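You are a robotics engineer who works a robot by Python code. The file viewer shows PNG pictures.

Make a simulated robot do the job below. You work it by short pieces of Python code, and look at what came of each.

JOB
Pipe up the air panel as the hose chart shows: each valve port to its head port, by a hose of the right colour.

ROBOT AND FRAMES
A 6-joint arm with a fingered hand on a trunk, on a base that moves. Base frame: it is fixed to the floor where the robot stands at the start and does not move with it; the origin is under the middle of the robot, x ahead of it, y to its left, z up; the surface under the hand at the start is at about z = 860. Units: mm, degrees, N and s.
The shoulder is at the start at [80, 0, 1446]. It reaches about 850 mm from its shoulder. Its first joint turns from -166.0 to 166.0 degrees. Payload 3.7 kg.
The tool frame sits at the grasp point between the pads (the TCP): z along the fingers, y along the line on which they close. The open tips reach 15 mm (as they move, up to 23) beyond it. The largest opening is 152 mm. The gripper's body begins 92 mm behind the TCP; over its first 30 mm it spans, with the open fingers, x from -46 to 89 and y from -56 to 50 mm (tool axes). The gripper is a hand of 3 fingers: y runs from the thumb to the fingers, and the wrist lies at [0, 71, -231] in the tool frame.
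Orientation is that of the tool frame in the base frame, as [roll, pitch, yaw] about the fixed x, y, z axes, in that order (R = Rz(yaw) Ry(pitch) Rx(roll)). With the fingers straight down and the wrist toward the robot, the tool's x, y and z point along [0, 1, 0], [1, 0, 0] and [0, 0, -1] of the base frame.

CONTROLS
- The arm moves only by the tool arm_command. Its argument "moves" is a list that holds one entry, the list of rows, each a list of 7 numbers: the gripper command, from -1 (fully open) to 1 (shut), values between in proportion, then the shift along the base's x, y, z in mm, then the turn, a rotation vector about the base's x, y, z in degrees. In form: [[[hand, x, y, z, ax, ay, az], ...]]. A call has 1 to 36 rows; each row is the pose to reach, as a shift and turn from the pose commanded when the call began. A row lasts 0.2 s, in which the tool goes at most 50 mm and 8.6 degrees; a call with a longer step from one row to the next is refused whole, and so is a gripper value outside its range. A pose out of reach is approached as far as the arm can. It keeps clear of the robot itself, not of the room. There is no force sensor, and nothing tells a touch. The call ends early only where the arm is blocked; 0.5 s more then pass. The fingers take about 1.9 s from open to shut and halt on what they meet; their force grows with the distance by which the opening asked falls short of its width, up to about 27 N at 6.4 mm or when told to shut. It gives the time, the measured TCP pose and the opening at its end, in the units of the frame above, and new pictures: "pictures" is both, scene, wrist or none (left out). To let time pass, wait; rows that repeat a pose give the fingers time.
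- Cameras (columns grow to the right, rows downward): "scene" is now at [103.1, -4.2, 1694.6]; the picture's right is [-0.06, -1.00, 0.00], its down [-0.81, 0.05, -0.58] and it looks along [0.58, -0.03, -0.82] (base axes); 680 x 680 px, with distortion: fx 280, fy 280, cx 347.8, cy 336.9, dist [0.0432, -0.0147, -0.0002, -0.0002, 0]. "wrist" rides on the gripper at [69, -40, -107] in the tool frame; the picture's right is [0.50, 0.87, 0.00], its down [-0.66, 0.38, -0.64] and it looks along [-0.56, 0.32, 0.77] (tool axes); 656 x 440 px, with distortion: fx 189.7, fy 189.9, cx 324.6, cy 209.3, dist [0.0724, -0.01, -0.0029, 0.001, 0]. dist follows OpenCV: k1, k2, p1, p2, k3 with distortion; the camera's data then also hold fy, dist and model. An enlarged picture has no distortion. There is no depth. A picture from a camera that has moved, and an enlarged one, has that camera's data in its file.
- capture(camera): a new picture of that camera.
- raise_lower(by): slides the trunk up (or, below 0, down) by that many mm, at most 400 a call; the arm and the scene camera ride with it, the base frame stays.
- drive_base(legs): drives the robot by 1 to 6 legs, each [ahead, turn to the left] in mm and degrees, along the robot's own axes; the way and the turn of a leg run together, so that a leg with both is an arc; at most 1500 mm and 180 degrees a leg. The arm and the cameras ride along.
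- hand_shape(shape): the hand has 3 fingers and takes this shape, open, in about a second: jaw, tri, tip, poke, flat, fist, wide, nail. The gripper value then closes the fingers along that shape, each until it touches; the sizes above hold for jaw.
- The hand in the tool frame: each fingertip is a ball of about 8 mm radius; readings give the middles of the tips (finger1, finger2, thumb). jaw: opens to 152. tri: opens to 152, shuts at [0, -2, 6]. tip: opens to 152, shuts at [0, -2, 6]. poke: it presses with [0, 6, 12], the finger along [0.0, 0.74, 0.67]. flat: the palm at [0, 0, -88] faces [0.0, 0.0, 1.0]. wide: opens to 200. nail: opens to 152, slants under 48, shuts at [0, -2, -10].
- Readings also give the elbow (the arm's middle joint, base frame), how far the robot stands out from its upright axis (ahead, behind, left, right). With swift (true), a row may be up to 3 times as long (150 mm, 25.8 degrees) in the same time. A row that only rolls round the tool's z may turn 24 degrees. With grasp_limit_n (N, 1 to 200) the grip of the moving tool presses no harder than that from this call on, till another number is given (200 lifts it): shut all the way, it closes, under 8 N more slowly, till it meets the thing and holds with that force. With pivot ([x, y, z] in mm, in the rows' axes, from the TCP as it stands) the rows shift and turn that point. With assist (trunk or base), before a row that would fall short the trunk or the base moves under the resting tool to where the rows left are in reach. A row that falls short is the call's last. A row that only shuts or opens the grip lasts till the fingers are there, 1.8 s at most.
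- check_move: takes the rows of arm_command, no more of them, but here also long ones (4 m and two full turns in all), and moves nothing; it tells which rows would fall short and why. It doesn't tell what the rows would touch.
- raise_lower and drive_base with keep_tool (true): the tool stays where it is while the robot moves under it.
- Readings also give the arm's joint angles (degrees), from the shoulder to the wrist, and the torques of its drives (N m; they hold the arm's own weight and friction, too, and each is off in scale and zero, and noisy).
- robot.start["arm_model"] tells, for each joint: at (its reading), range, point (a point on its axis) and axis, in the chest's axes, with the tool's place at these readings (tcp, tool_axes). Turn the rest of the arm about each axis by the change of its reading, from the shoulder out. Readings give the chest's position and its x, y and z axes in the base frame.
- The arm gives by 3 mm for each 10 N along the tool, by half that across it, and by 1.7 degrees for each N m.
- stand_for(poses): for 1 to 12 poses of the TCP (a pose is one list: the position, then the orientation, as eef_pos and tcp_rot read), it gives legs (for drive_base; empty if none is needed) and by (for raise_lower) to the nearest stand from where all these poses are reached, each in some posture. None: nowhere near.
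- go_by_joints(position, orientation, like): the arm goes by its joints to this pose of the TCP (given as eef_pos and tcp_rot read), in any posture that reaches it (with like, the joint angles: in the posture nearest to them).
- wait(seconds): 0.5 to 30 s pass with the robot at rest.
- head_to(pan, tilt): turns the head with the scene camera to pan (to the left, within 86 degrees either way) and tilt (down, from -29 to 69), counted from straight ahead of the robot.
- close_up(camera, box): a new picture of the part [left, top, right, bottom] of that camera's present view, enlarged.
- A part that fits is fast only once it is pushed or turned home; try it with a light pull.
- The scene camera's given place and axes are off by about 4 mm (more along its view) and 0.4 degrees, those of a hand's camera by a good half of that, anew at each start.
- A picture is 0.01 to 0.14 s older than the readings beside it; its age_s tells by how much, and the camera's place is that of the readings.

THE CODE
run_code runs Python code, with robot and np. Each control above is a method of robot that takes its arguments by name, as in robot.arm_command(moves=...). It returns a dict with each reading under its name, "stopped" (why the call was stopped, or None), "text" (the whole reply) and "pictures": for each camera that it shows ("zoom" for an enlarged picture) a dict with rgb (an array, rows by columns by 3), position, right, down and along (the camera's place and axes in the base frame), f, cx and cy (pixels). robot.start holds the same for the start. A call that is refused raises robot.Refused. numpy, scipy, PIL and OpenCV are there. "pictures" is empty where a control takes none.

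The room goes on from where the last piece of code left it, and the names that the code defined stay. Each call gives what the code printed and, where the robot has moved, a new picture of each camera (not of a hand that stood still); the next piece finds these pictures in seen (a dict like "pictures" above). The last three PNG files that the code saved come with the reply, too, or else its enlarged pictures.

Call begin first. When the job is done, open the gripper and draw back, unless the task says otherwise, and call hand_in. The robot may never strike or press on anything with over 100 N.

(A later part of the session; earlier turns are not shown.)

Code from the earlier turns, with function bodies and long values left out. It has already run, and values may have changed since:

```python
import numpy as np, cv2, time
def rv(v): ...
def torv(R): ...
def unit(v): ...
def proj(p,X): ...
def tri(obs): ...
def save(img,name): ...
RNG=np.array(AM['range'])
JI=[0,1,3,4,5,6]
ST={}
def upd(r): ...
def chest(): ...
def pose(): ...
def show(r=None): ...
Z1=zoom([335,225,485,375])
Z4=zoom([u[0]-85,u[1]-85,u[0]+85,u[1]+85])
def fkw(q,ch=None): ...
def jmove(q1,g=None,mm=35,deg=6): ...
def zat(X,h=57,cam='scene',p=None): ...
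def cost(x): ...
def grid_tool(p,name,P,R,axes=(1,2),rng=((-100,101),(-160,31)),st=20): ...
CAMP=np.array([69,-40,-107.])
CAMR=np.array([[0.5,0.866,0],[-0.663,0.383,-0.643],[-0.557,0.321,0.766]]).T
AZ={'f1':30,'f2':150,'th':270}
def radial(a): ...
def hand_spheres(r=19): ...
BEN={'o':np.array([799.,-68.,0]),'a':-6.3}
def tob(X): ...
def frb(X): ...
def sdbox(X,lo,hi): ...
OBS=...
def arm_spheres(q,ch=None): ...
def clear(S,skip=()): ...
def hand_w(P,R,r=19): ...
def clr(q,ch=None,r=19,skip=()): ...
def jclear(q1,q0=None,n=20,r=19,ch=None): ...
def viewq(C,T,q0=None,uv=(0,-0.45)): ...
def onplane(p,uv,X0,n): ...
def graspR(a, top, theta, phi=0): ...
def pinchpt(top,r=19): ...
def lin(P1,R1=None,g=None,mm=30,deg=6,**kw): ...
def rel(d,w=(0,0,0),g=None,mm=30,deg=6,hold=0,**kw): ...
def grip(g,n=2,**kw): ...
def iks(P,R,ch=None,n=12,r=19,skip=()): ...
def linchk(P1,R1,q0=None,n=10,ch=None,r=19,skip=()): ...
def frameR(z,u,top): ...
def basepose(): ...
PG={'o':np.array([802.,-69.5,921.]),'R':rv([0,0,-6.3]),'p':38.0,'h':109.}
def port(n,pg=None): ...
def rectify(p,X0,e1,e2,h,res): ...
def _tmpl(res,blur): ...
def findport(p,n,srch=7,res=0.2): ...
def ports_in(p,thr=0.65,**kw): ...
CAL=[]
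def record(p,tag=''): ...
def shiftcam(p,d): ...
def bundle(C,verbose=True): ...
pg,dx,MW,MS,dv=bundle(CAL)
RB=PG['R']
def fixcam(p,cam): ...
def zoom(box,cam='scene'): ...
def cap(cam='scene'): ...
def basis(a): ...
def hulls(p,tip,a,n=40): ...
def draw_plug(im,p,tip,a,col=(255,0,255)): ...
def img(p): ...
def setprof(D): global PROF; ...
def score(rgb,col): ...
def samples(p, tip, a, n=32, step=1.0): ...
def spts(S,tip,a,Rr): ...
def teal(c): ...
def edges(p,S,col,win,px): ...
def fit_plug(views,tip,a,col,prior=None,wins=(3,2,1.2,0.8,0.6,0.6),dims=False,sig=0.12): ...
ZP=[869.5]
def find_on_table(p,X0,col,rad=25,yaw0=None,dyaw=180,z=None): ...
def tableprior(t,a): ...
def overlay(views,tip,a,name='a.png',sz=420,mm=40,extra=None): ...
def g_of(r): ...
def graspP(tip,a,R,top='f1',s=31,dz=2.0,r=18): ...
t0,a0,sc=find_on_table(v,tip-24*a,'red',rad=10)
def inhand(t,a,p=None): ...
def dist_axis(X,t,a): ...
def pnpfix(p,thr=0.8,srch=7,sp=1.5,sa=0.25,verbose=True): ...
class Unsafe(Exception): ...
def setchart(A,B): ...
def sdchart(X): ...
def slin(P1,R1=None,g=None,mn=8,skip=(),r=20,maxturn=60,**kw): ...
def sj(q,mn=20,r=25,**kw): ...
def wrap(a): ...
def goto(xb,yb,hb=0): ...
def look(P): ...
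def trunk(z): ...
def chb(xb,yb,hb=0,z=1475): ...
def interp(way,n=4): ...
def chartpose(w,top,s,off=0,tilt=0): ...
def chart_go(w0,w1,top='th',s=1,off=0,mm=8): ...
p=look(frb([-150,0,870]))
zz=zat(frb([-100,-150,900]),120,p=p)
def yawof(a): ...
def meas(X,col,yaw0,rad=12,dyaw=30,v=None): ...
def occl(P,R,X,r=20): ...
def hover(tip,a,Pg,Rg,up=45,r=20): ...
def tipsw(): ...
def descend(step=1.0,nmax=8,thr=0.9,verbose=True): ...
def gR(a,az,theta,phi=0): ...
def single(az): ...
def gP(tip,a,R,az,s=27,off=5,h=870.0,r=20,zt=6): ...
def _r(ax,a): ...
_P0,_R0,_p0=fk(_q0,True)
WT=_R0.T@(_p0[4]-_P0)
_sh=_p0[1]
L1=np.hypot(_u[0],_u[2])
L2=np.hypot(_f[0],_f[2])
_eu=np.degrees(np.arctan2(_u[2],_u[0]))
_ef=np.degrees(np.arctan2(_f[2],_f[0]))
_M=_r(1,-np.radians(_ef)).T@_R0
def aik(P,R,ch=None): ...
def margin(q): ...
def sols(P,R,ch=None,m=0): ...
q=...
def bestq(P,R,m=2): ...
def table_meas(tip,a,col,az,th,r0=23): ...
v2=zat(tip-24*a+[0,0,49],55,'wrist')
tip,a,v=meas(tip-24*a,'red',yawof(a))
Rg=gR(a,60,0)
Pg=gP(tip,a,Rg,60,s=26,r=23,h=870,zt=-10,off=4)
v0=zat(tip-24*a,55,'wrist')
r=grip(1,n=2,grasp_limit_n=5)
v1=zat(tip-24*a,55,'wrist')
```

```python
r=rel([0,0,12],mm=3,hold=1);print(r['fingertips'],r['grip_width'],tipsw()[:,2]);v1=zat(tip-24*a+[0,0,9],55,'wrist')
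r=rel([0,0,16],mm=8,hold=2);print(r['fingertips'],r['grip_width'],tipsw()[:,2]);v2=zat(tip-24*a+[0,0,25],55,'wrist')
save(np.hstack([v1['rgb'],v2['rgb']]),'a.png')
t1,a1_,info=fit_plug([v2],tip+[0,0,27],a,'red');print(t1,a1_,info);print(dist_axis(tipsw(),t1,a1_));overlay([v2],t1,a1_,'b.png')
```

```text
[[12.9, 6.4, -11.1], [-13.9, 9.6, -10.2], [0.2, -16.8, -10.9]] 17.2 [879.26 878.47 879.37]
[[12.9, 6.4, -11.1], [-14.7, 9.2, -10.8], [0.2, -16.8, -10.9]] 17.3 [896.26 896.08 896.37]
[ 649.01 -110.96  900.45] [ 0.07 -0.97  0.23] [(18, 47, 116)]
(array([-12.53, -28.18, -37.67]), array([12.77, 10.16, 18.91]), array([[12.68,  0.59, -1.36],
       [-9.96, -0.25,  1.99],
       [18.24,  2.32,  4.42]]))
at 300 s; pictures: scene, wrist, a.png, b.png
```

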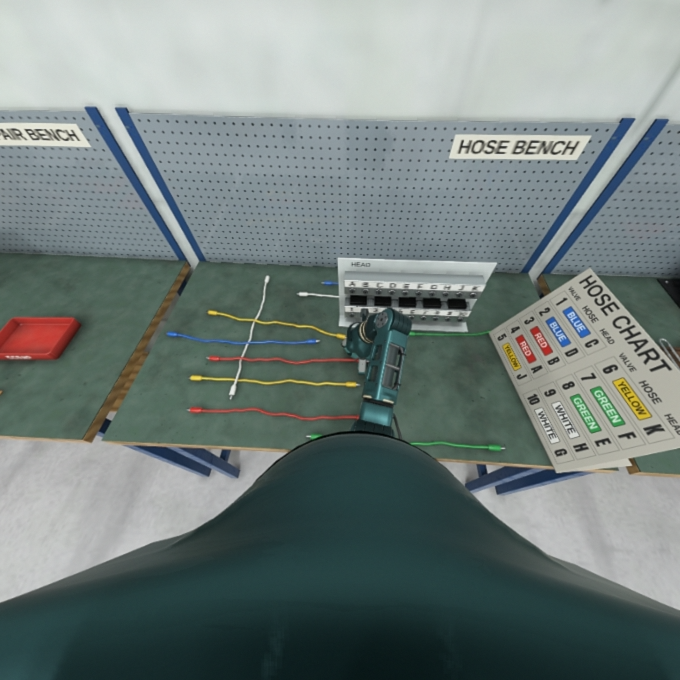

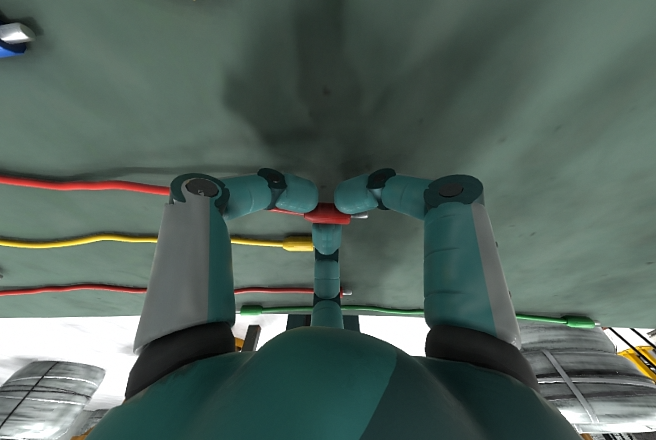

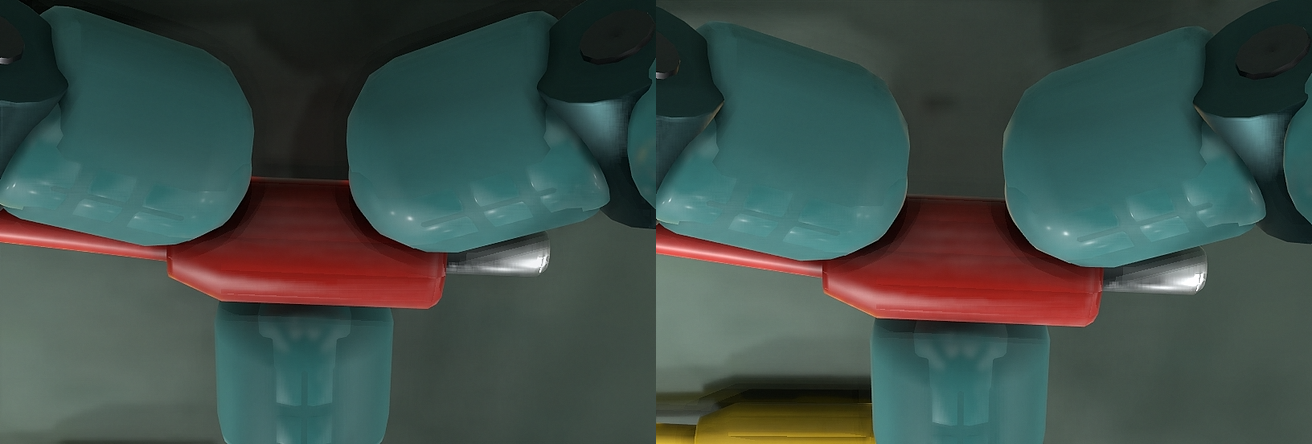

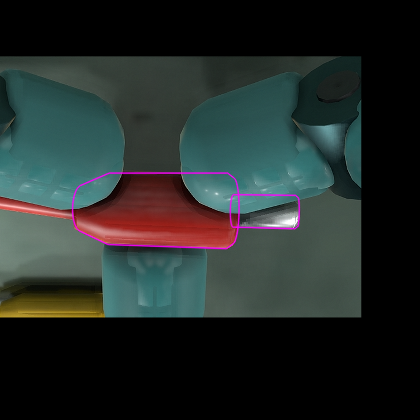

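```python
P,R=pose();slin(P+RB@[-20,20,120],R,mm=15);r=ST;print(r['fingertips'],r['grip_width'])
upd(robot.wait(seconds=2))
w=cap('wrist');s=zat(pose()[0]+RB@[0,120,-30],110)
def trace(p,col,thr=0.45):
    m=score(p['rgb'],col)>thr;return m
P,R=pose()
# hose in the vertical plane through the plug axis
im,ok=rectify(w,P+[0,0,-60]-150*unit(np.r_[a[:2],0]),-unit(np.r_[a[:2],0]),np.array([0,0,-1.]),220,0.6)
im=(im*ok[...,None]).astype(np.uint8);save(im,'a.png');save(s['rgb'],'b.png')
```

```text
[[12.9, 6.4, -11.1], [-14.7, 9.2, -10.8], [0.2, -16.8, -10.9]] 17.0
at 304 s; pictures: scene, wrist, a.png, b.png
```

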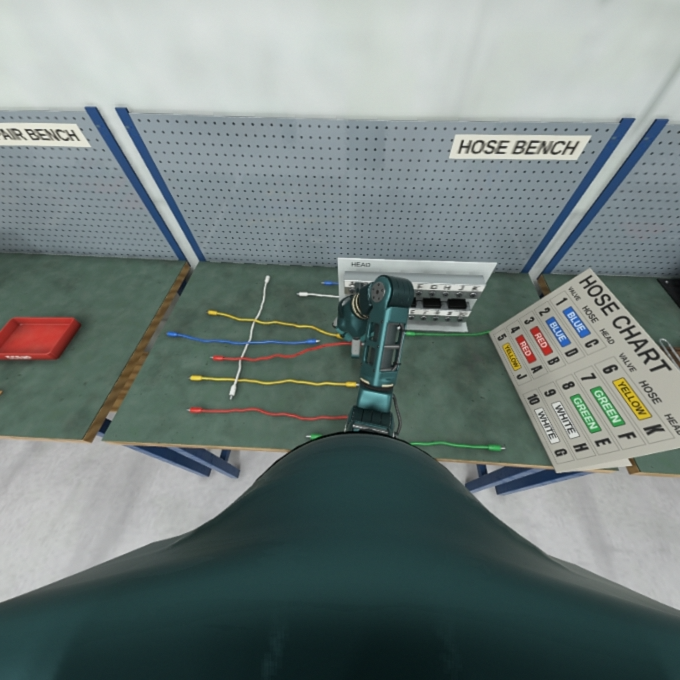

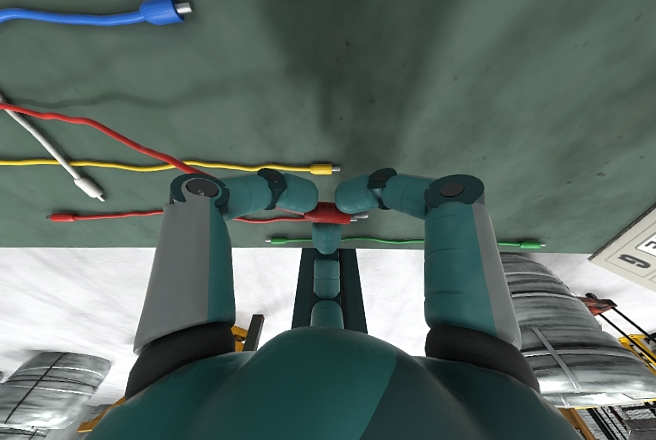

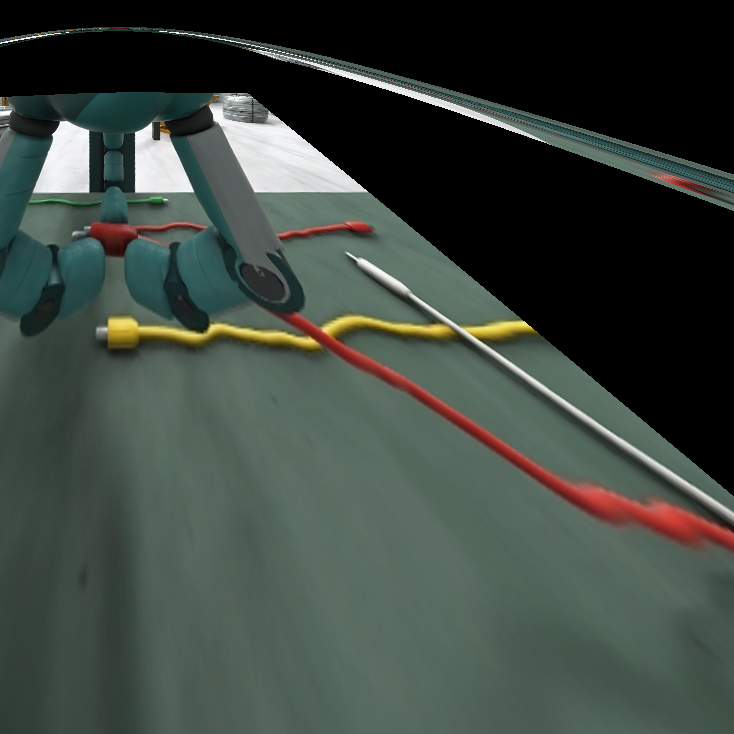

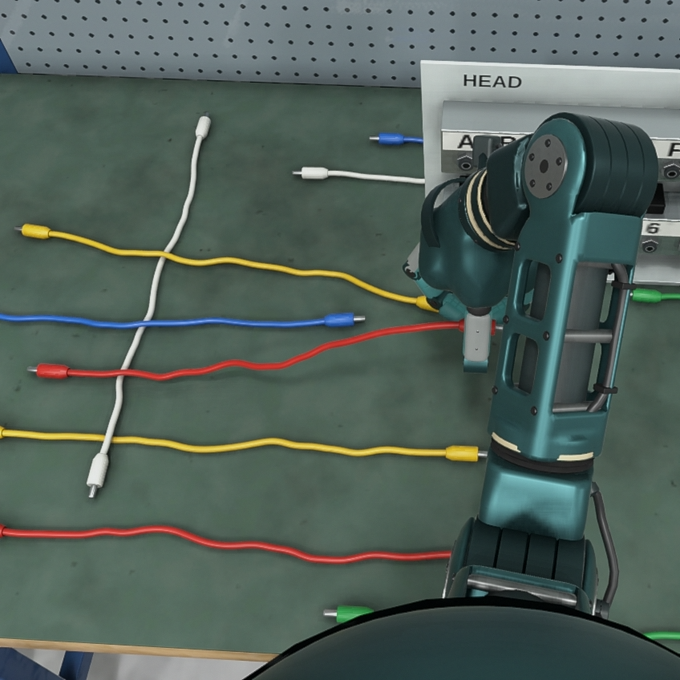

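```python
slin(Pg+[0,0,30],Rg,mm=15,skip=('table',));slin(Pg+[0,0,0],Rg,mm=6,skip=('table',));grip(g_of(23),n=3,grasp_limit_n=200);rel([0,0,55],mm=15)
tip,a,v=meas(tip-24*a,'red',yawof(a))
Rg=gR(a,60,0);Pg=gP(tip,a,Rg,60,s=55,r=17,h=867,zt=-10,off=4)
slin(Pg+[0,0,30],Rg,g=g_of(18),mm=15,skip=('table',));slin(Pg+[0,0,3],Rg,mm=4,hold=1,skip=('table',));print(tipsw())
descend(nmax=6,thr=0.6)
v0=zat(tip-44*a,75,'wrist')
r=grip(1,n=2,grasp_limit_n=5);print(r['fingertips'],r['grip_width'],tipsw()[:,2],r['joint torques']);v1=zat(tip-44*a,75,'wrist')
r=rel([0,0,12],mm=3,hold=1);print(r['fingertips'],r['grip_width'],tipsw()[:,2]);v2=zat(tip-44*a+[0,0,10],75,'wrist')
r=rel([0,0,16],mm=8,hold=2);print(r['fingertips'],r['grip_width'],tipsw()[:,2]);v3=zat(tip-44*a+[0,0,26],75,'wrist')
def tile(vs,name='a.png',k=0.7,n=2):
    ims=[cv2.resize(v['rgb'] if isinstance(v,dict) else v,None,fx=k,fy=k,interpolation=cv2.INTER_AREA) for v in vs]
    while len(ims)%n: ims.append(ims[0]*0)
    save(np.vstack([np.hstack(ims[i:i+n]) for i in range(0,len(ims),n)]),name)
tile([v0,v1,v2,v3])
```

```text
plug [ 644.18 -115.19  866.93] b [-147.71  -66.21  866.93] yaw -98.8 [(17, 58, 113)] 0.87
[[662.01 -79.72 869.99]
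 [636.55 -58.57 869.07]
 [666.65 -48.4  868.74]]
[655.7, -63.2, 857.8] [868.39 867.47 867.14] [-0.68  9.95 -0.95  4.53  0.61  0.3   0.07]
[655.5, -63.2, 857.8] [868.39 867.47 867.14] [-0.51  9.85 -0.76  4.64  0.57  0.29  0.1 ]
[655.5, -63.1, 857.5] [868.07 867.16 866.87] [-0.59  9.51 -0.84  4.06  0.43  0.29  0.08]
[655.6, -63.1, 857.3] [867.9  866.93 866.77] [-0.64  8.89 -0.87  3.57  0.37  0.11  0.06]
[[10.0, 6.1, -9.2], [-11.8, 7.7, -9.2], [0.5, -12.3, -9.5]] 6.4 [867.46 867.35 867.68] [-0.57, 8.62, -0.63, 3.19, 0.24, 0.25, 0.03]
[[8.2, 4.3, -9.7], [-12.4, 7.2, -10.0], [0.3, -11.2, -10.4]] 6.4 [878.24 878.48 878.86]
[[8.2, 4.3, -9.7], [-12.4, 7.2, -10.0], [0.3, -11.2, -10.4]] 6.4 [893.04 893.28 893.66]
at 320 s; pictures: scene, wrist, a.png
```

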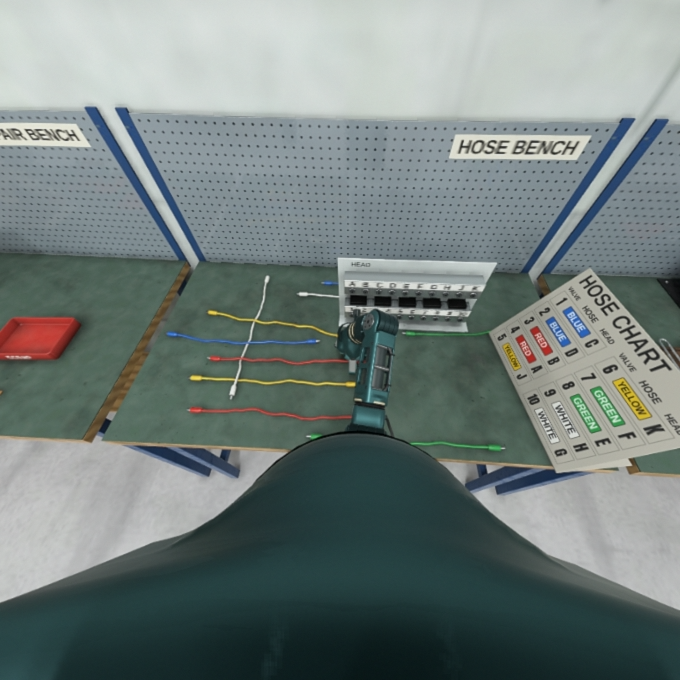

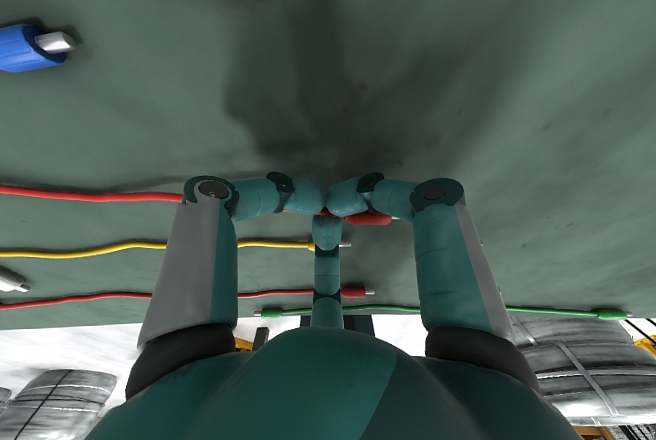

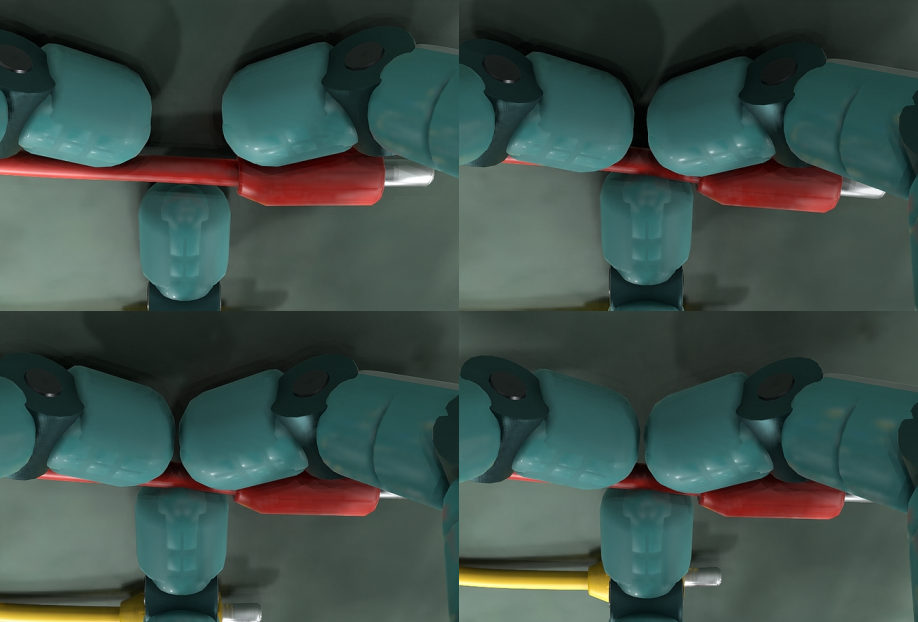

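```python
r=rel(RB@[0,20,100],mm=15,hold=2);vs=[]
for F in (5,10,18):
    r=grip(1,n=4,grasp_limit_n=F);upd(robot.wait(seconds=2));print(F,ST['fingertips'],ST['grip_width'])
    P,R=pose();v=zat(P+R@(radial(60)*20+[0,0,-10]),75,'wrist');vs.append(v)
w=cap('wrist');vs.append(w['rgb']);vs[-1]=cv2.resize(vs[-1],(656,444));tile(vs)
P,R=pose()
def fingerpt(uv,az,side):
    n=R@np.cross([0,0,1],radial(az));X=onplane(w,uv,P+n*side*9.5,n);x=R.T@(X-P);return round(x@radial(az),1),round(x[2],1)
print('f1 DIP',fingerpt((373,178),30,-1),'PIP',fingerpt((433,189),30,-1),'th DIP',fingerpt((281,178),270,1),'PIP',fingerpt((212,188),270,1))
# block geometry from the earlier calibration views
c0=shiftcam(CAL[3]['p'],MW+dv[3]);c1=shiftcam(CAL[0]['p'],MW+dv[0]);c2=shiftcam(CAL[2]['p'],MW+dv[2]);z4=shiftcam(Z4,MS+dv[7]);z1=shiftcam(Z1,MS+dv[6])
for nm,o in dict(vtl=[(c0,(175,265)),(c1,(149,98))],vbl=[(c1,(100,172)),(z4,(109,478))],htl=[(z4,(97,277)),(z1,(61,242))],hbl=[(c0,(147,165)),(z4,(102,348))],coil=[(c0,(186,214)),(z4,(127,383))],foot=[(c1,(25,208)),(z4,(85,527))],ptl=[(z1,(38,158)),(z4,(66,195))]).items():
    X,e=tri(o);print(nm,tob(X)[0]-[0,0,PG['o'][2]],e)
```

```text
5 [[8.2, 4.3, -9.7], [-12.4, 7.2, -10.0], [0.5, -11.4, -9.7]] 5.7
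10 [[8.2, 4.3, -9.7], [-12.4, 7.2, -10.0], [-0.2, -11.0, -10.0]] 5.7
18 [[6.8, 4.2, -10.2], [-11.0, 7.9, -10.2], [-0.2, -11.0, -10.0]] 5.3
f1 DIP (np.float64(33.9), np.float64(-16.5)) PIP (np.float64(53.9), np.float64(-42.1)) th DIP (np.float64(34.9), np.float64(-17.2)) PIP (np.float64(58.0), np.float64(-44.4))
vtl [17.8  20.93 27.68] [0.62 0.62]
vbl [ 13.84  23.48 -23.53] [0.93 0.93]
htl [  9.42  23.28 144.11] [0.31 0.31]
hbl [18.3  23.59 84.6 ] [0.25 0.25]
coil [26.63  8.29 49.9 ] [1.03 1.03]
foot [  0.03  43.55 -58.77] [0.26 0.26]
ptl [ 51.27  43.47 187.35] [0.12 0.12]
at 330 s; pictures: scene, wrist, a.png
```

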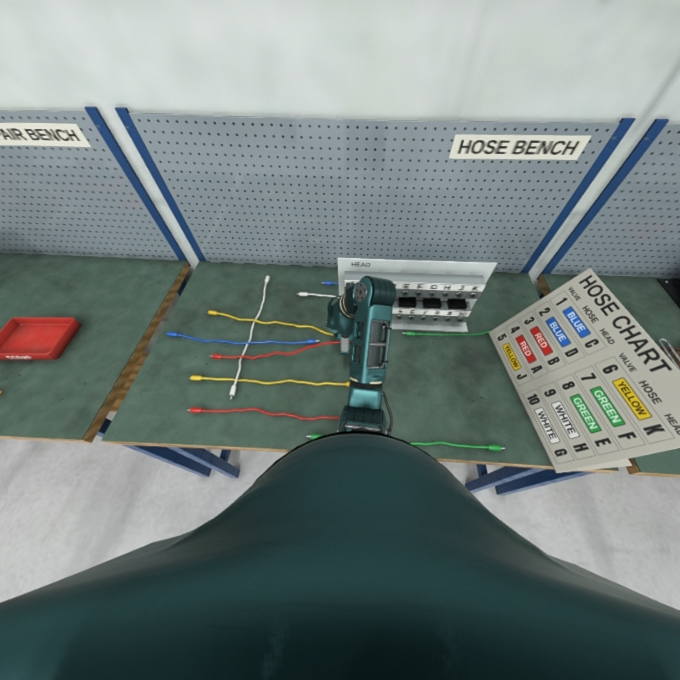

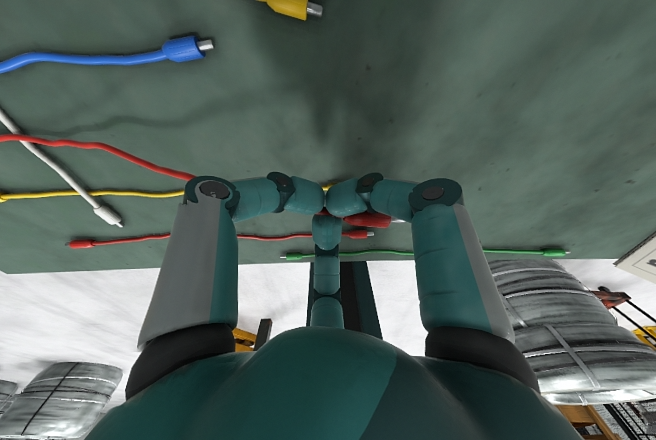

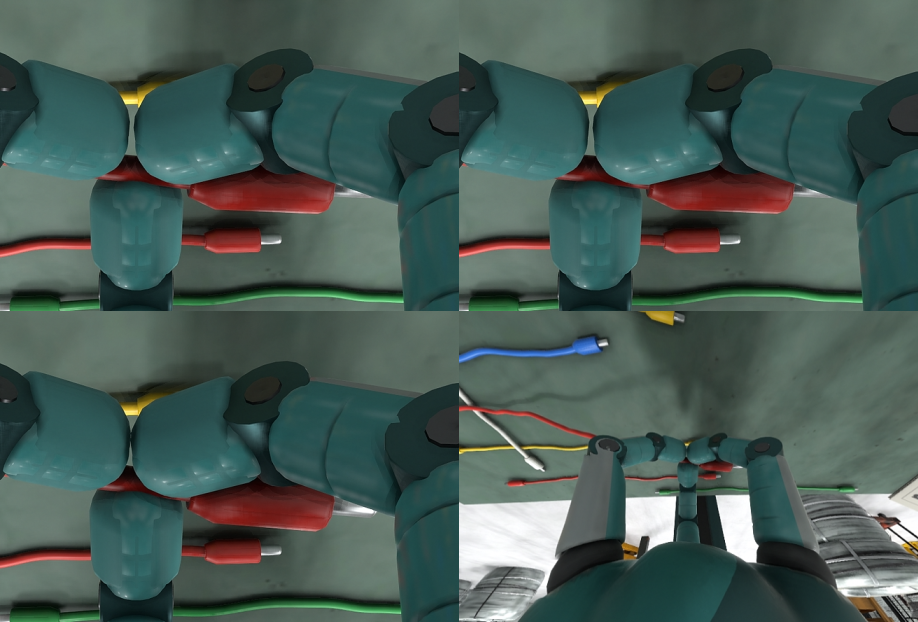

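```python
src16=r'''
ZV=PG['o'][2]
OBS.update(plate=([50,-386,860],[60,44,1110]),hblock=([10,-366,ZV+89],[52,24,ZV+145]),vblock=([10,-366,ZV-21],[52,24,ZV+35]),coil=([18,-355,ZV+30],[52,13,ZV+62]),
  hports=([0,-352,ZV+100],[12,10,ZV+120]),vports=([0,-352,ZV-10],[12,10,ZV+10]),foot=([0,-386,860],[112,44,864.5]))
_jaw_spheres=hand_spheres if 'nail' not in hand_spheres.__name__ else _jaw_spheres
def nail_spheres(r=12):
    if ST['shape']!='nail': return _jaw_spheres(r)
    S=[];D=r+24;Pp=55+.45*(r-10)
    prof=[(r,-10,8),(r+12,-13.5,9),(D,-17,9),((D+Pp)/2,-30,9),(Pp,-43,9.5),((2*Pp+35)/3,-59,10),((Pp+70)/3,-75,10.5),(35,-91,13),(28,-107,20)]
    for a in AZ.values():
        for rr,z,rad in prof: S.append([*(radial(a)*rr+[0,0,z]),rad])
    S+= [[0,0,-125,44],[0,12,-155,40],[0,26,-177,36],[0,48,-204,40],[0,71,-231,44],[71,-41,-112,21],[52,-30,-125,20]]
    return np.array(S,float)
hand_spheres=nail_spheres
def nominal(az,s=57):
    return radial(single(az))*4.5+[0,0,-9.5]+s*radial(az),radial(az)
def insertpose(n,d,az=180,th=4,phi=0,s=57):
    t,ax=nominal(az,s);R=gR(RB[:,0],az,th,phi);return port(n)-d*RB[:,0]-R@t,R
def headcam(ch): return ch[0]+ch[1]@np.array([108,0,256.])
def visible(q,ch,X):
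    P,R,_=fkw(q,ch);S=np.vstack([hand_w(P,R,12),arm_spheres(q,ch)]);c=headcam(ch);d=unit(X-c);v=S[:,:3]-c
    m=(np.linalg.norm(v-np.outer(v@d,d),axis=1)-S[:,3])[(v@d<np.linalg.norm(X-c))];return m.min() if len(m) else 99
def stands(poses,X=None,xs=range(-900,-499,40),ys=range(-560,701,40),zs=(1320,1400,1475),m=6,sign=None):
    out=[]
    for x in xs:
        for y in ys:
            for z in zs:
                ch=chb(x,y,0,z);qs=[]
                for P,R in poses:
                    s=sols(P,R,ch,m)
                    if not s: break
                    qs.append(s[0])
                else:
                    out.append((x,y,z,round(min(map(margin,qs))),round(visible(qs[-1],ch,X)) if X is not None else 0,[q[JI].round().astype(int).tolist() for q in qs]))
    return out
'''
open('lib16.py','w').write(src16); exec(src16)
for n in ('4','A'):
  for az in (180,120):
    for phi in (0,-25,25):
        o=stands([insertpose(n,40,az,4,phi),insertpose(n,-10,az,4,phi)],port(n),xs=range(-900,-499,50),ys=range(-560,701,60))
        print(n,az,phi,len(o),'best vis',[x[:5] for x in sorted(o,key=lambda x:-x[4])[:3]],'best margin',sorted(o,key=lambda x:-x[3])[:1])
print(clear(hand_w(*insertpose('4',-11.7),12)))
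```

```text
4 180 0 80 best vis [(-700, -140, 1320, 8, -9), (-700, 100, 1320, 11, -9), (-650, 100, 1320, 19, -9)] best margin [(-500, 160, 1475, 42, -23, [[33, 12, 84, -33, -72, -118], [29, 19, 73, -35, -71, -112]])]
4 180 -25 75 best vis [(-650, -80, 1320, 8, 0), (-550, -140, 1475, 8, -3), (-500, -80, 1475, 10, -4)] best margin [(-500, 220, 1400, 47, -38, [[30, 9, 92, -56, -66, -112], [26, 17, 81, -59, -68, -107]])]
4 180 25 78 best vis [(-550, 160, 1320, 9, 1), (-550, 220, 1320, 16, 1), (-500, 100, 1400, 15, 1)] best margin [(-500, 160, 1475, 31, 0, [[44, 23, 70, -9, -80, -131], [40, 31, 56, -10, -75, -126]])]
4 120 0 3 best vis [(-500, 160, 1475, 12, -28), (-500, 220, 1400, 6, -30), (-550, 100, 1475, 9, -36)] best margin [(-500, 160, 1475, 12, -28, [[33, 26, 63, -34, -103, -66], [30, 37, 43, -32, -97, -59]])]
4 120 -25 11 best vis [(-500, 340, 1320, 18, -21), (-600, 220, 1320, 6, -26), (-550, 280, 1320, 12, -26)] best margin [(-500, 280, 1400, 20, -33, [[36, 29, 67, -54, -95, -64], [33, 38, 49, -53, -93, -55]])]
4 120 25 1 best vis [(-500, -440, 1475, 7, -33)] best margin [(-500, -440, 1475, 7, -33, [[-35, 29, 57, 20, -108, 2], [-32, 41, 33, 18, -98, -5]])]
A 180 0 66 best vis [(-700, 40, 1400, 7, -7), (-700, 220, 1320, 12, -7), (-650, 220, 1400, 16, -7)] best margin [(-500, 400, 1475, 35, -38, [[47, 28, 83, -24, -78, -137], [42, 34, 71, -27, -75, -131]])]
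A 180 -25 97 best vis [(-650, 40, 1400, 6, -2), (-700, 220, 1320, 21, -3), (-650, 100, 1475, 18, -3)] best margin [(-500, 400, 1475, 47, -39, [[38, 16, 90, -50, -63, -122], [34, 23, 79, -54, -63, -116]])]
A 180 25 36 best vis [(-550, 280, 1475, 17, 1), (-500, 220, 1475, 8, 1), (-550, 340, 1400, 12, 0)] best margin [(-550, 340, 1475, 22, -2, [[45, 40, 63, -8, -90, -134], [42, 50, 43, -9, -81, -129]])]
A 120 0 1 best vis [(-500, 400, 1475, 11, -43)] best margin [(-500, 400, 1475, 11, -43, [[45, 43, 56, -37, -104, -82], [41, 55, 30, -35, -96, -71]])]
A 120 -25 13 best vis [(-500, 520, 1320, 17, -12), (-500, 520, 1400, 6, -13), (-550, 460, 1320, 10, -15)] best margin [(-500, 520, 1320, 17, -12, [[47, 52, 63, -54, -98, -86], [44, 61, 43, -54, -95, -75]])]
A 120 25 0 best vis [] best margin []
{'table': np.float64(50.14594547645538), 'peg': np.float64(264.7050989882631), 'plate': np.float64(39.70509898826313), 'hblock': np.float64(17.772764390903284), 'vblock': np.float64(-0.2949010117368722), 'foot': np.float64(55.25211741828653), 'coil': np.float64(7.705098988263131), 'hports': np.float64(8.2231841981148), 'vports': np.float64(2.5364470137567388), 'chart': np.float64(291.7662906533208)}
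at 330 s; pictures: none, as the robot has not moved
```

```python
def dirb(yaw): return RB@rv([0,0,yaw])[:,0]
an=dirb(-25);tn=frb([-110,-90,867.5])
Rn=gR(an,60,0);Pn=gP(tn,an,Rn,60,s=55,r=12,h=868,zt=-10,off=4)
for z in (1365,1420,1475): print(z,aik(Pn,Rn,chb(*basepose(),z))[:1],aik(Pn+[0,0,60],Rn,chb(*basepose(),z))[:1])
upd(robot.raise_lower(by=100,keep_tool=True));show()
slin(Pn+[0,0,60],Rn,maxturn=80,r=12,deg=4,mm=15);slin(Pn+[0,0,2],Rn,mm=10,skip=('table',),r=12)
grip(g_of(19),n=3,grasp_limit_n=200);rel([0,0,60],mm=15);show()
```

```text
1365 [array([  12.29,   33.55,    0.  ,   61.6 ,   31.62, -122.13,   54.3 ])] [array([  12.29,   34.35,    0.  ,   73.19,   36.95, -132.39,   63.07])]
1420 [array([  12.29,   35.93,    0.  ,   45.04,   28.16, -109.81,   46.46])] [array([  12.29,   33.51,    0.  ,   62.75,   31.99, -123.07,   55.  ])]
1475 [] [array([  12.29,   35.5 ,    0.  ,   46.97,   28.42, -111.14,   47.22])]
t 332.6 pos [657.6, -42.3, 984.2] rot [179.8, -0.2, -39.1] w 5.2 q [4.6, 20.1, 0.0, 90.1, 34.1, -88.8, 124.1] stop None
Traceback (most recent call last):
  File "code63", line 7, in <module>
    slin(Pn+[0,0,60],Rn,maxturn=80,r=12,deg=4,mm=15);slin(Pn+[0,0,2],Rn,mm=10,skip=('table',),r=12)
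                                                     ~~~~^^^^^^^^^^^^^^^^^^^^^^^^^^^^^^^^^^^^^^^^^^
Unsafe: lin [ 12.31  46.08   0.    13.48  26.2  -90.44  36.24] err 1.5 clear (np.float64(84.6), 'hports') dj 17
at 337 s; pictures: scene, wrist
```

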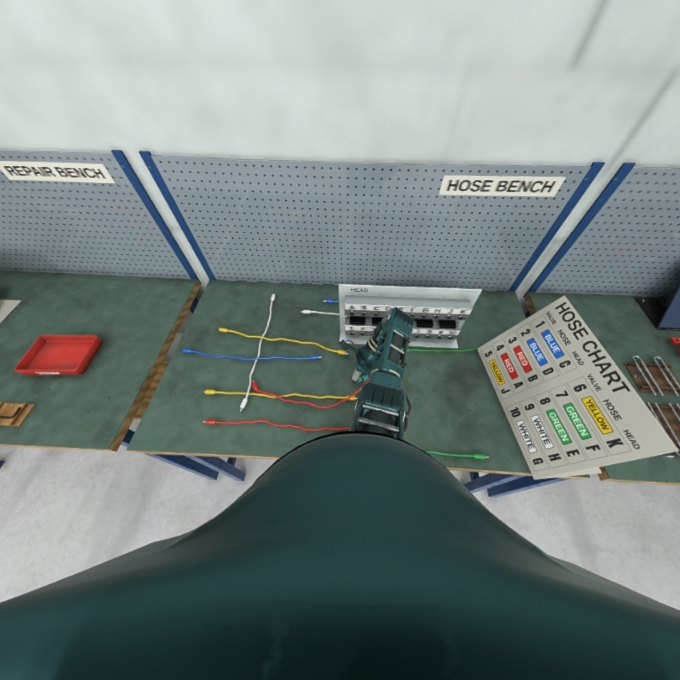

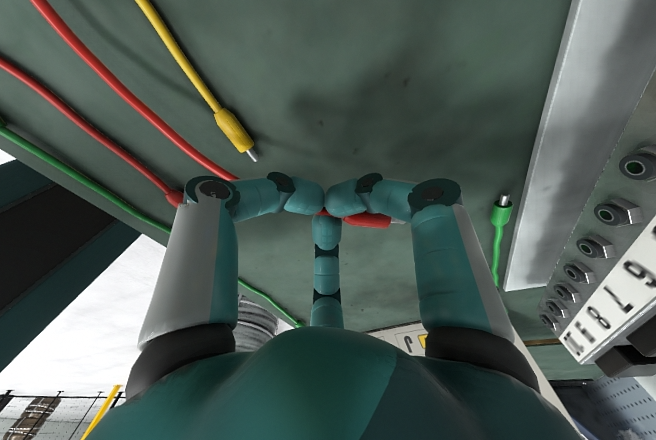

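```python
upd(robot.raise_lower(by=-45));slin(Pn+[0,0,2],Rn,mm=10,skip=('table',),r=12)
grip(g_of(19),n=3,grasp_limit_n=200);slin(Pn+[0,0,40],Rn,mm=15,skip=('table',))
q=np.array(ST['joint angles']);q[3]+=35;q[5]+=10;sj(q,mn=10)
q=np.array([-10,35,0,100,-20,-80,-60.]);print(fkw(q)[0]);sj(q);show()
goto(-600,90,0);trunk(1440)
p=look(frb([-150,0,870]));zz=zat(frb([-130,30,870]),130,p=p)
tip,a,sc=find_on_table(zz,frb([-140,-80,868]),'red',rad=50,yaw0=-50,dyaw=50);print(tob(tip),yawof(a)-BEN['a'],sc)
```

```text
Traceback (most recent call last):
  File "code64", line 3, in <module>
    grip(g_of(19),n=3,grasp_limit_n=200);slin(Pn+[0,0,40],Rn,mm=15,skip=('table',))
                                         ~~~~^^^^^^^^^^^^^^^^^^^^^^^^^^^^^^^^^^^^^^
Unsafe: lin [  12.34   36.8     0.     49.57   29.53 -115.     50.53] err 13.1 clear (np.float64(80.0), 'vports') dj 4
at 340 s; pictures: scene, wrist
```

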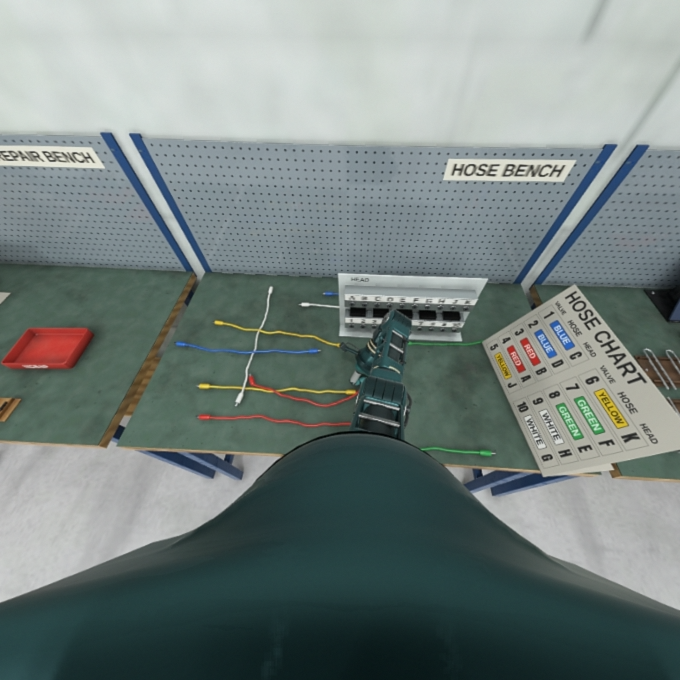

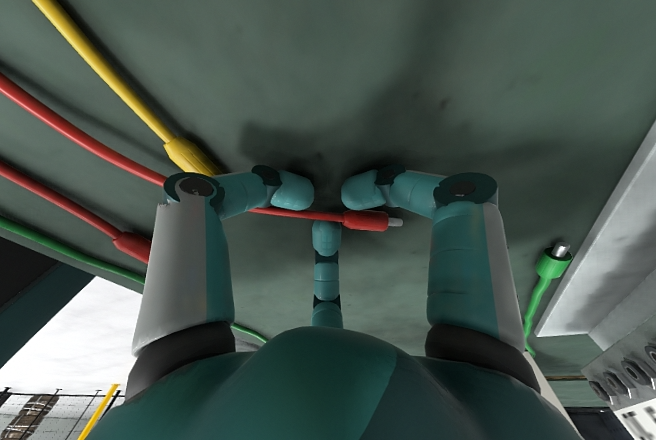

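```python
upd(robot.raise_lower(by=55))
q=np.array(ST['joint angles']);q[3]+=35;q[5]+=10;sj(q,mn=10,r=19)
q=np.array([-10,35,0,100,-20,-80,-60.]);print(fkw(q)[0]);sj(q);show()
goto(-600,90,0);trunk(1440)
p=look(frb([-150,0,870]));zz=zat(frb([-130,30,870]),130,p=p)
tip,a,sc=find_on_table(zz,frb([-140,-80,868]),'red',rad=50,yaw0=-50,dyaw=50);print(tob(tip),yawof(a)-BEN['a'],sc)
```

```text
Traceback (most recent call last):
  File "code65", line 3, in <module>
    q=np.array(ST['joint angles']);q[3]+=35;q[5]+=10;sj(q,mn=10,r=19)
                                                     ~~^^^^^^^^^^^^^^
Unsafe: joint (np.float64(-1.8), 'hblock')
at 342 s; pictures: scene, wrist
```

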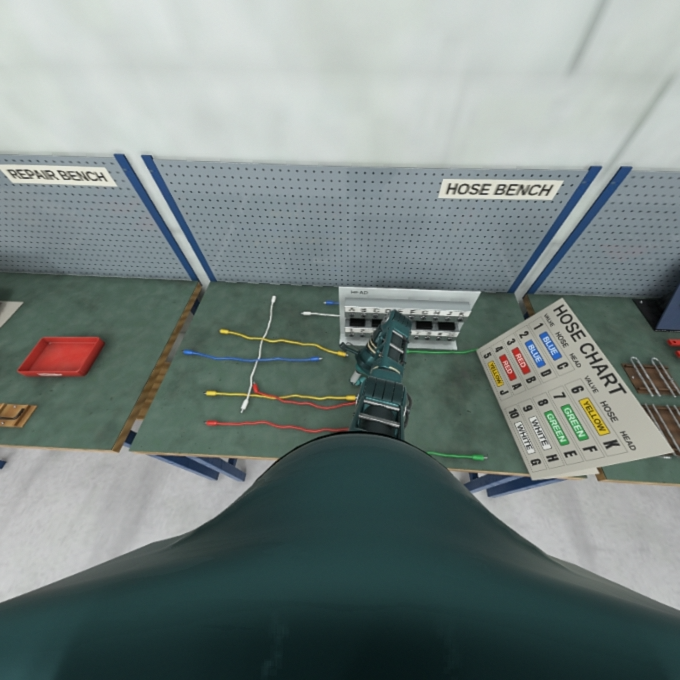

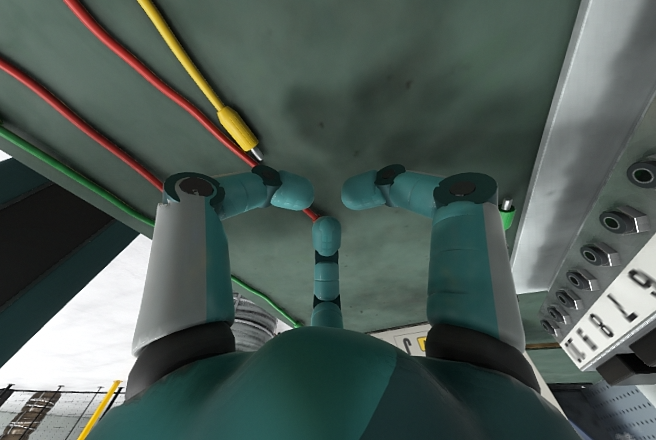

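```python
src17=r'''
_f5=_r(1,-np.radians(_e5)).T@(_p0[3]-_p0[2]);_f7=_R0.T@(_p0[5]-_P0)
def fk(q,full=False):
    a=np.radians(q);Rz=_r(2,-a[0]);eu=np.radians(_eu+q[1]-50);ef=eu+np.radians(_ef-_eu+q[3]-25)
    el=_sh+Rz@np.array([L1*np.cos(eu),0,L1*np.sin(eu)]);w=el+Rz@np.array([L2*np.cos(ef),0,L2*np.sin(ef)])
    Rf=Rz@_r(1,-ef-np.radians(_e5-_ef));R=Rf@_r(0,a[4])@_r(1,-a[5])@_r(0,a[6])@_M;P=w-R@WT
    return (P,R,[_sh,_sh,el,el+Rf@_f5,w,P+R@_f7]) if full else (P,R)
def ik(P,R,q0=None,ch=None):
    q0=np.array(ST['joint angles'] if q0 is None else q0,float);s=aik(P,R,ch)
    if not s: return q0,99.
    q=min(s,key=lambda q:np.abs(q-q0).sum());return q,float(np.maximum(np.maximum(RNG[:,0]-q,q-RNG[:,1]),0).max()*5)
def pathclear(qs,r=20,ch=None):
    out=[]
    for a,b in zip(qs,qs[1:]):
        n=int(np.abs(b-a).max()/5)+3
        out+=[clr(a+(b-a)*t,ch,r)[0] for t in np.linspace(0,1,n)]
    return np.array(out)
def tcplen(qs):
    return sum(np.linalg.norm(np.diff([fk(a+(b-a)*t)[0] for t in np.linspace(0,1,8)],axis=0),axis=1).sum() for a,b in zip(qs,qs[1:]))
def plan(q1,r=20,want=50,q0=None,tries=120):
    q0=np.array(ST['joint angles'] if q0 is None else q0,float);q1=np.array(q1,float)
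    need=min(want,clr(q0,r=r)[0]-1,clr(q1,r=r)[0]-1);rng=np.random.default_rng(0)
    def ok(qs):
        c=pathclear(qs,r);n=len(c);i=np.arange(n)
        return (c>=np.minimum(want,np.minimum(c[0]-1+3*i,c[-1]-1+3*i[::-1]))).all()
    if ok([q0,q1]): return [q1]
    C=[]
    for k in range(tries*3):
        t=rng.uniform(.15,.85);v=q0+(q1-q0)*t+np.array([8,15,0,20,15,20,15])*rng.normal(size=7)*rng.uniform(.3,1.3)+[0,0,0,12,0,-8,0]
        v=np.clip(v,RNG[:,0]+4,RNG[:,1]-4);v[2]=0;v[5]=min(v[5],-15)
        if clr(v,r=r)[0]>want: C.append((tcplen([q0,v,q1]),v))
    for _,v in sorted(C,key=lambda x:x[0])[:tries]:
        if ok([q0,v,q1]): return [v,q1]
    raise Unsafe('no path')
def pj(q1,r=20,want=50,**kw):
    for q in plan(q1,r,want): out=jmove(q,**kw)
    return out
'''
q=np.array([10,30,0,70,40,-60,100.]);old=fk(q,True)
open('lib17.py','w').write(src17); exec(src17);new=fk(q,True);print(old[0]-new[0],torv(old[1]@new[1].T),np.array(old[2][2:])-np.array(new[2][2:]))
QR=np.array([-10,35,0,100,-20,-80,-60.]);t=time.time();print(plan(QR),time.time()-t);pj(QR);show()
goto(-600,90,0);trunk(1440)
p=look(frb([-150,0,870]));zz=zat(frb([-130,30,870]),130,p=p)
tip,a,sc=find_on_table(zz,frb([-160,-100,868]),'red',rad=70,yaw0=-60,dyaw=50);print(tob(tip),yawof(a)-BEN['a'],sc)
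```

```text
[ 0.02 -0.01 -0.01] [ 0.   -0.01 -0.  ] [[ 0.01  0.07  0.  ]
 [ 0.01  0.07  0.  ]
 [ 0.   -0.01 -0.01]
 [-0.01 -0.02 -0.03]]
[array([  -2.58,    9.48,    0.  ,  105.09,    2.45, -107.83,   13.2 ]), array([-10.,  35.,   0., 100., -20., -80., -60.])] 1.5593533515930176
t 348.0 pos [866.4, 25.7, 1274.6] rot [119.8, 55.2, 136.4] w 22.7 q [-9.8, 35.1, 0.0, 99.6, -19.7, -79.8, -60.2] stop None
base [-599.63   96.52    1.66]
[[-182.44 -155.6   867.5 ]] -71.04085979182807 0.82
at 357 s; pictures: scene, wrist, 394_zoom.png
```

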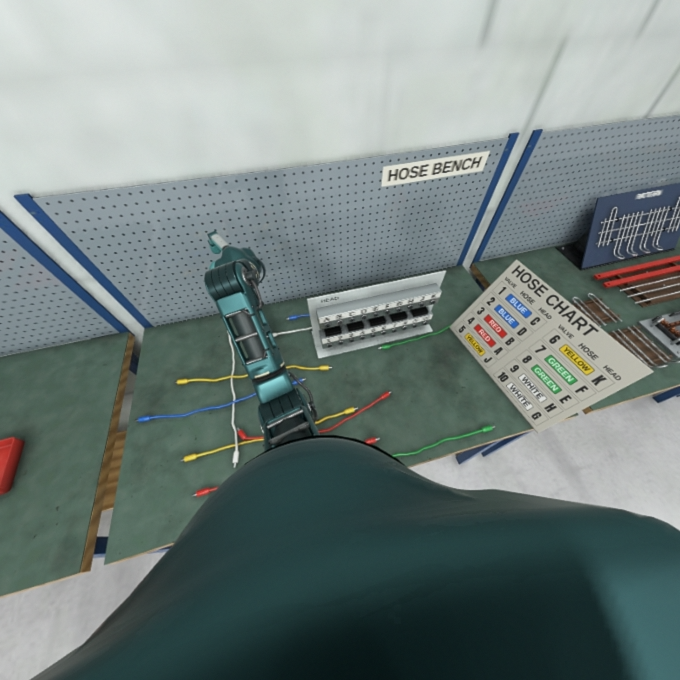

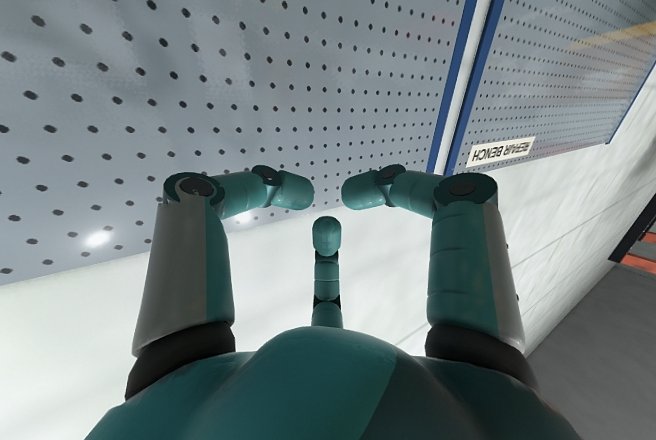

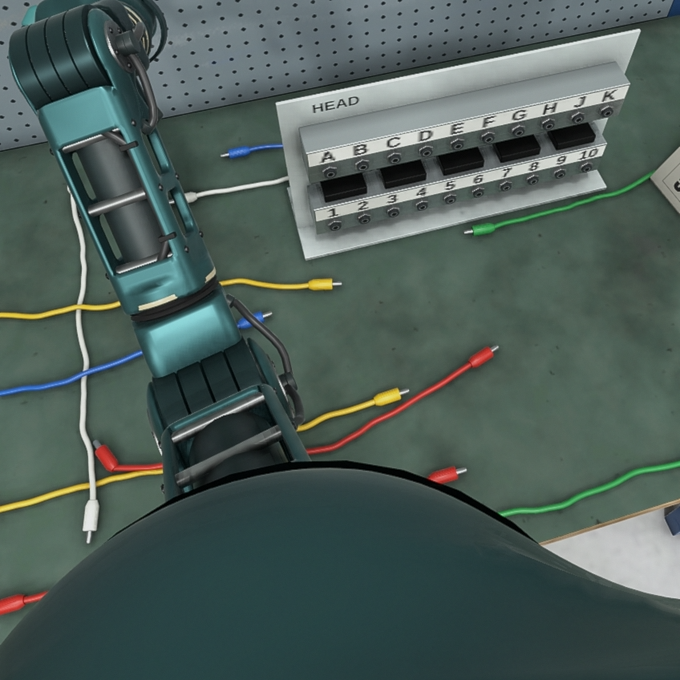

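```python
src18=r'''
def jac(q=None):
    q=np.array(ST['joint angles'] if q is None else q,float);Rc=chest()[1];P0=fk(q)[0];J=[]
    for i in range(7):
        d=np.zeros(7);d[i]=.01;J.append(Rc@(fk(q+d)[0]-P0)/np.radians(.01)/1000)
    return np.array(J)
TS=np.array([.25,.45,1e3,.22,.06,.07,.04])
def force(T0,d):
    # force that the world puts on the tool along d, from the change of the drive torques
    j=jac()@d/TS;return float(-(j@((np.array(ST['joint torques'])-T0)/TS))/(j@j))
def hose_at(v,tip,a,col,s0=46,s1=70,z=866.5):
    n=np.cross([0,0,1.],a);n=unit(n);ah=unit([a[0],a[1],0]);c=np.r_[(tip-a*42)[:2],z]
    im,ok=rectify(v,c,-ah,n,32,.25);m=(score(im,col)>(0.35 if col!='white' else .85))&ok
    g=np.arange(-32,32.01,.25);S=[];Y=[];y=0
    for s in np.arange(s0-42,s1-42,1.):
        j=int((s+32)*4);w=m[:,j]&(np.abs(g-y)<5.5)
        if 16<w.sum()<40: y=g[w].mean();S.append(s);Y.append(y)
    if len(S)<8: return None
    k,b=np.polyfit(S,Y,1);return c+n*b,unit(ah-n*k)
def touchdown(Pg,Rg,F=2.0,nmax=9):
    slin(Pg+[0,0,6],Rg,mm=5,skip=('table','foot'),r=18,mn=1);rel([0,0,-1.5],hold=1);T0=np.array(ST['joint torques']);log=[]
    for i in range(nmax):
        rel([0,0,-1.],hold=1);f=force(T0,np.array([0,0,1.]));log.append((round(tipsw()[:,2].mean(),1),round(f,1)))
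        if f>F: break
    print('touch',[(float(a),float(b)) for a,b in log]);return log[-1]
def pick_pose(tip,a,az,s=57,off=4,h=867.):
    a=unit([a[0],a[1],0]);R=gR(a,az,0);return gP(tip,a,R,az,s=s,r=12,h=h,zt=-10,off=off),R
def hover2(tip,a,Pg,Rg,r=18,ups=(45,65),send=72):
    n=np.cross([0,0,1],a);X=np.array([tip-s*a for s in (0,15,30,45,60,send)])
    for up in ups:
        for _,b,l in sorted([(b*b+l*l,b,l) for b in range(-40,131,10) for l in range(-80,81,10)]):
            P=Pg+[0,0,up]-b*a+l*n
            if occl(P,Rg,X,r)>4:
                xc=((X-P)@Rg-CAMP)@CAMR
                if (np.abs(xc[:,0]/xc[:,2])<1.1).all() and (xc[:,1]/xc[:,2]>-.8).all() and (xc[:,1]/xc[:,2]<.5).all():
                    s=sols(P,Rg,m=2)
                    if s and clr(s[0],r=r)[0]>15: return P
    raise Unsafe('no hover')
def survey(tip,a,col,az,s=57,r0=18,rad=15):
    Pg,Rg=pick_pose(tip,a,az,s);print('grasp q',aik(Pg,Rg)[:1]);bestq(Pg,Rg,1)
    Ph=hover2(tip,a,Pg,Rg,r0)
    if np.linalg.norm(pose()[0]-Ph)>100 or np.linalg.norm(torv(pose()[1]@Rg.T))>25: pj(bestq(Ph,Rg),r=r0,g=g_of(r0))
    slin(Ph,Rg,g=g_of(r0),r=r0,hold=1)
    v=zat(tip-34*a,70,'wrist');t,a2,v=meas(tip-24*a,col,yawof(a),rad=rad,v=v)
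    h=hose_at(v,t,a2,col)
    if h is None: print('hose not traced');h=(np.r_[(t-42*a2)[:2],866.5],unit([a2[0],a2[1],0]))
    print('kink',round(wrap(yawof(h[1])-yawof(a2)),1))
    def ex(im,q):
        for ss in (4,15,26): u=proj(q,h[0]-ss*h[1]);cv2.circle(im,(int(u[0]),int(u[1])),2,(0,255,255),-1)
    overlay([v],t,a2,'b.png',sz=320,mm=60,extra=ex)
    return t,a2,h
def take(h,az,s=57,r0=18,F=5,lift=25,off=4):
    Pg,Rg=pick_pose(h[0]+42*h[1],h[1],az,s,off=off)
    slin(Pg+[0,0,25],Rg,g=g_of(r0),mm=15,r=r0,mn=1,skip=('table',));touchdown(Pg,Rg)
    r=grip(1,n=2,grasp_limit_n=F);print('shut',r['fingertips'],r['grip_width'])
    rel([0,0,10],mm=3.4)
    if lift>10: rel([0,0,lift-10],mm=8,hold=1)
    print('lifted',ST['fingertips'],ST['grip_width']);return ST['grip_width']
'''
open('lib18.py','w').write(src18); exec(src18)
ZP[0]=867.0
Pg,Rg=pick_pose(tip,a,180)
for z in (1400,1440,1478): print(z,aik(Pg,Rg,chb(*basepose(),z))[:1],aik(*insertpose('4',-11),chb(*basepose(),z))[:1])
```

```text
1400 [array([  26.01,   22.62,    0.  ,   72.63,  -31.49, -122.41,  -54.01])] [array([  18.37,   32.86,    0.  ,   66.16,  -37.18,  -83.5 , -106.11])]
1440 [array([  26.01,   23.63,    0.  ,   62.22,  -28.93, -114.28,  -48.64])] [array([  18.37,   33.36,    0.  ,   56.57,  -38.17,  -76.29, -100.47])]
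1478 [array([  26.01,   26.41,    0.  ,   48.86,  -27.15, -104.94,  -43.36])] [array([ 18.37,  35.74,   0.  ,  43.65, -40.32, -68.12, -93.47])]
at 357 s; pictures: none, as the robot has not moved
```

```python
trunk(1479);upd(robot.drive_base(legs=[[-20,0]]));print(basepose())
tip,a,h=survey(tip,a,'red',180)
take(h,180)
P,R=pose();t,ax=nominal(180);v=zat(P+R@(t-24*ax),55,'wrist')
t1,a1_,info=fit_plug([v],P+R@t,R@ax,'red',wins=(5,4,3,2,1.2,.8,.6));print(inhand(t1,a1_),info);overlay([v],t1,a1_,sz=500)
```

```text
(np.float64(-619.644963363913), np.float64(93.77255917387416), np.float64(1.7591402081719307))
grasp q [array([  24.47,   31.85,    0.  ,   38.85,  -26.01, -101.6 ,  -40.02])]
plug [ 599.77 -199.29  865.46] b [-181.59 -155.08  865.46] yaw -78.7 [(34, 75, 110)] 0.91
kink 0.7
touch [(871.3, 0.7), (868.7, 0.6), (868.5, 0.3), (867.6, 1.6), (867.5, 3.3)]
shut [[11.3, 6.2, -9.2], [-9.9, 6.4, -9.4], [0.4, -13.2, -9.2]] 6.5
lifted [[7.8, 5.1, -9.6], [-5.9, 3.0, -10.2], [0.1, -13.6, -9.7]] 5.3
(array([-59.77, -11.13,  -5.03]), array([-0.99, -0.11,  0.05])) [(18, 67, 99)]
at 375 s; pictures: scene, wrist, b.png, a.png
```

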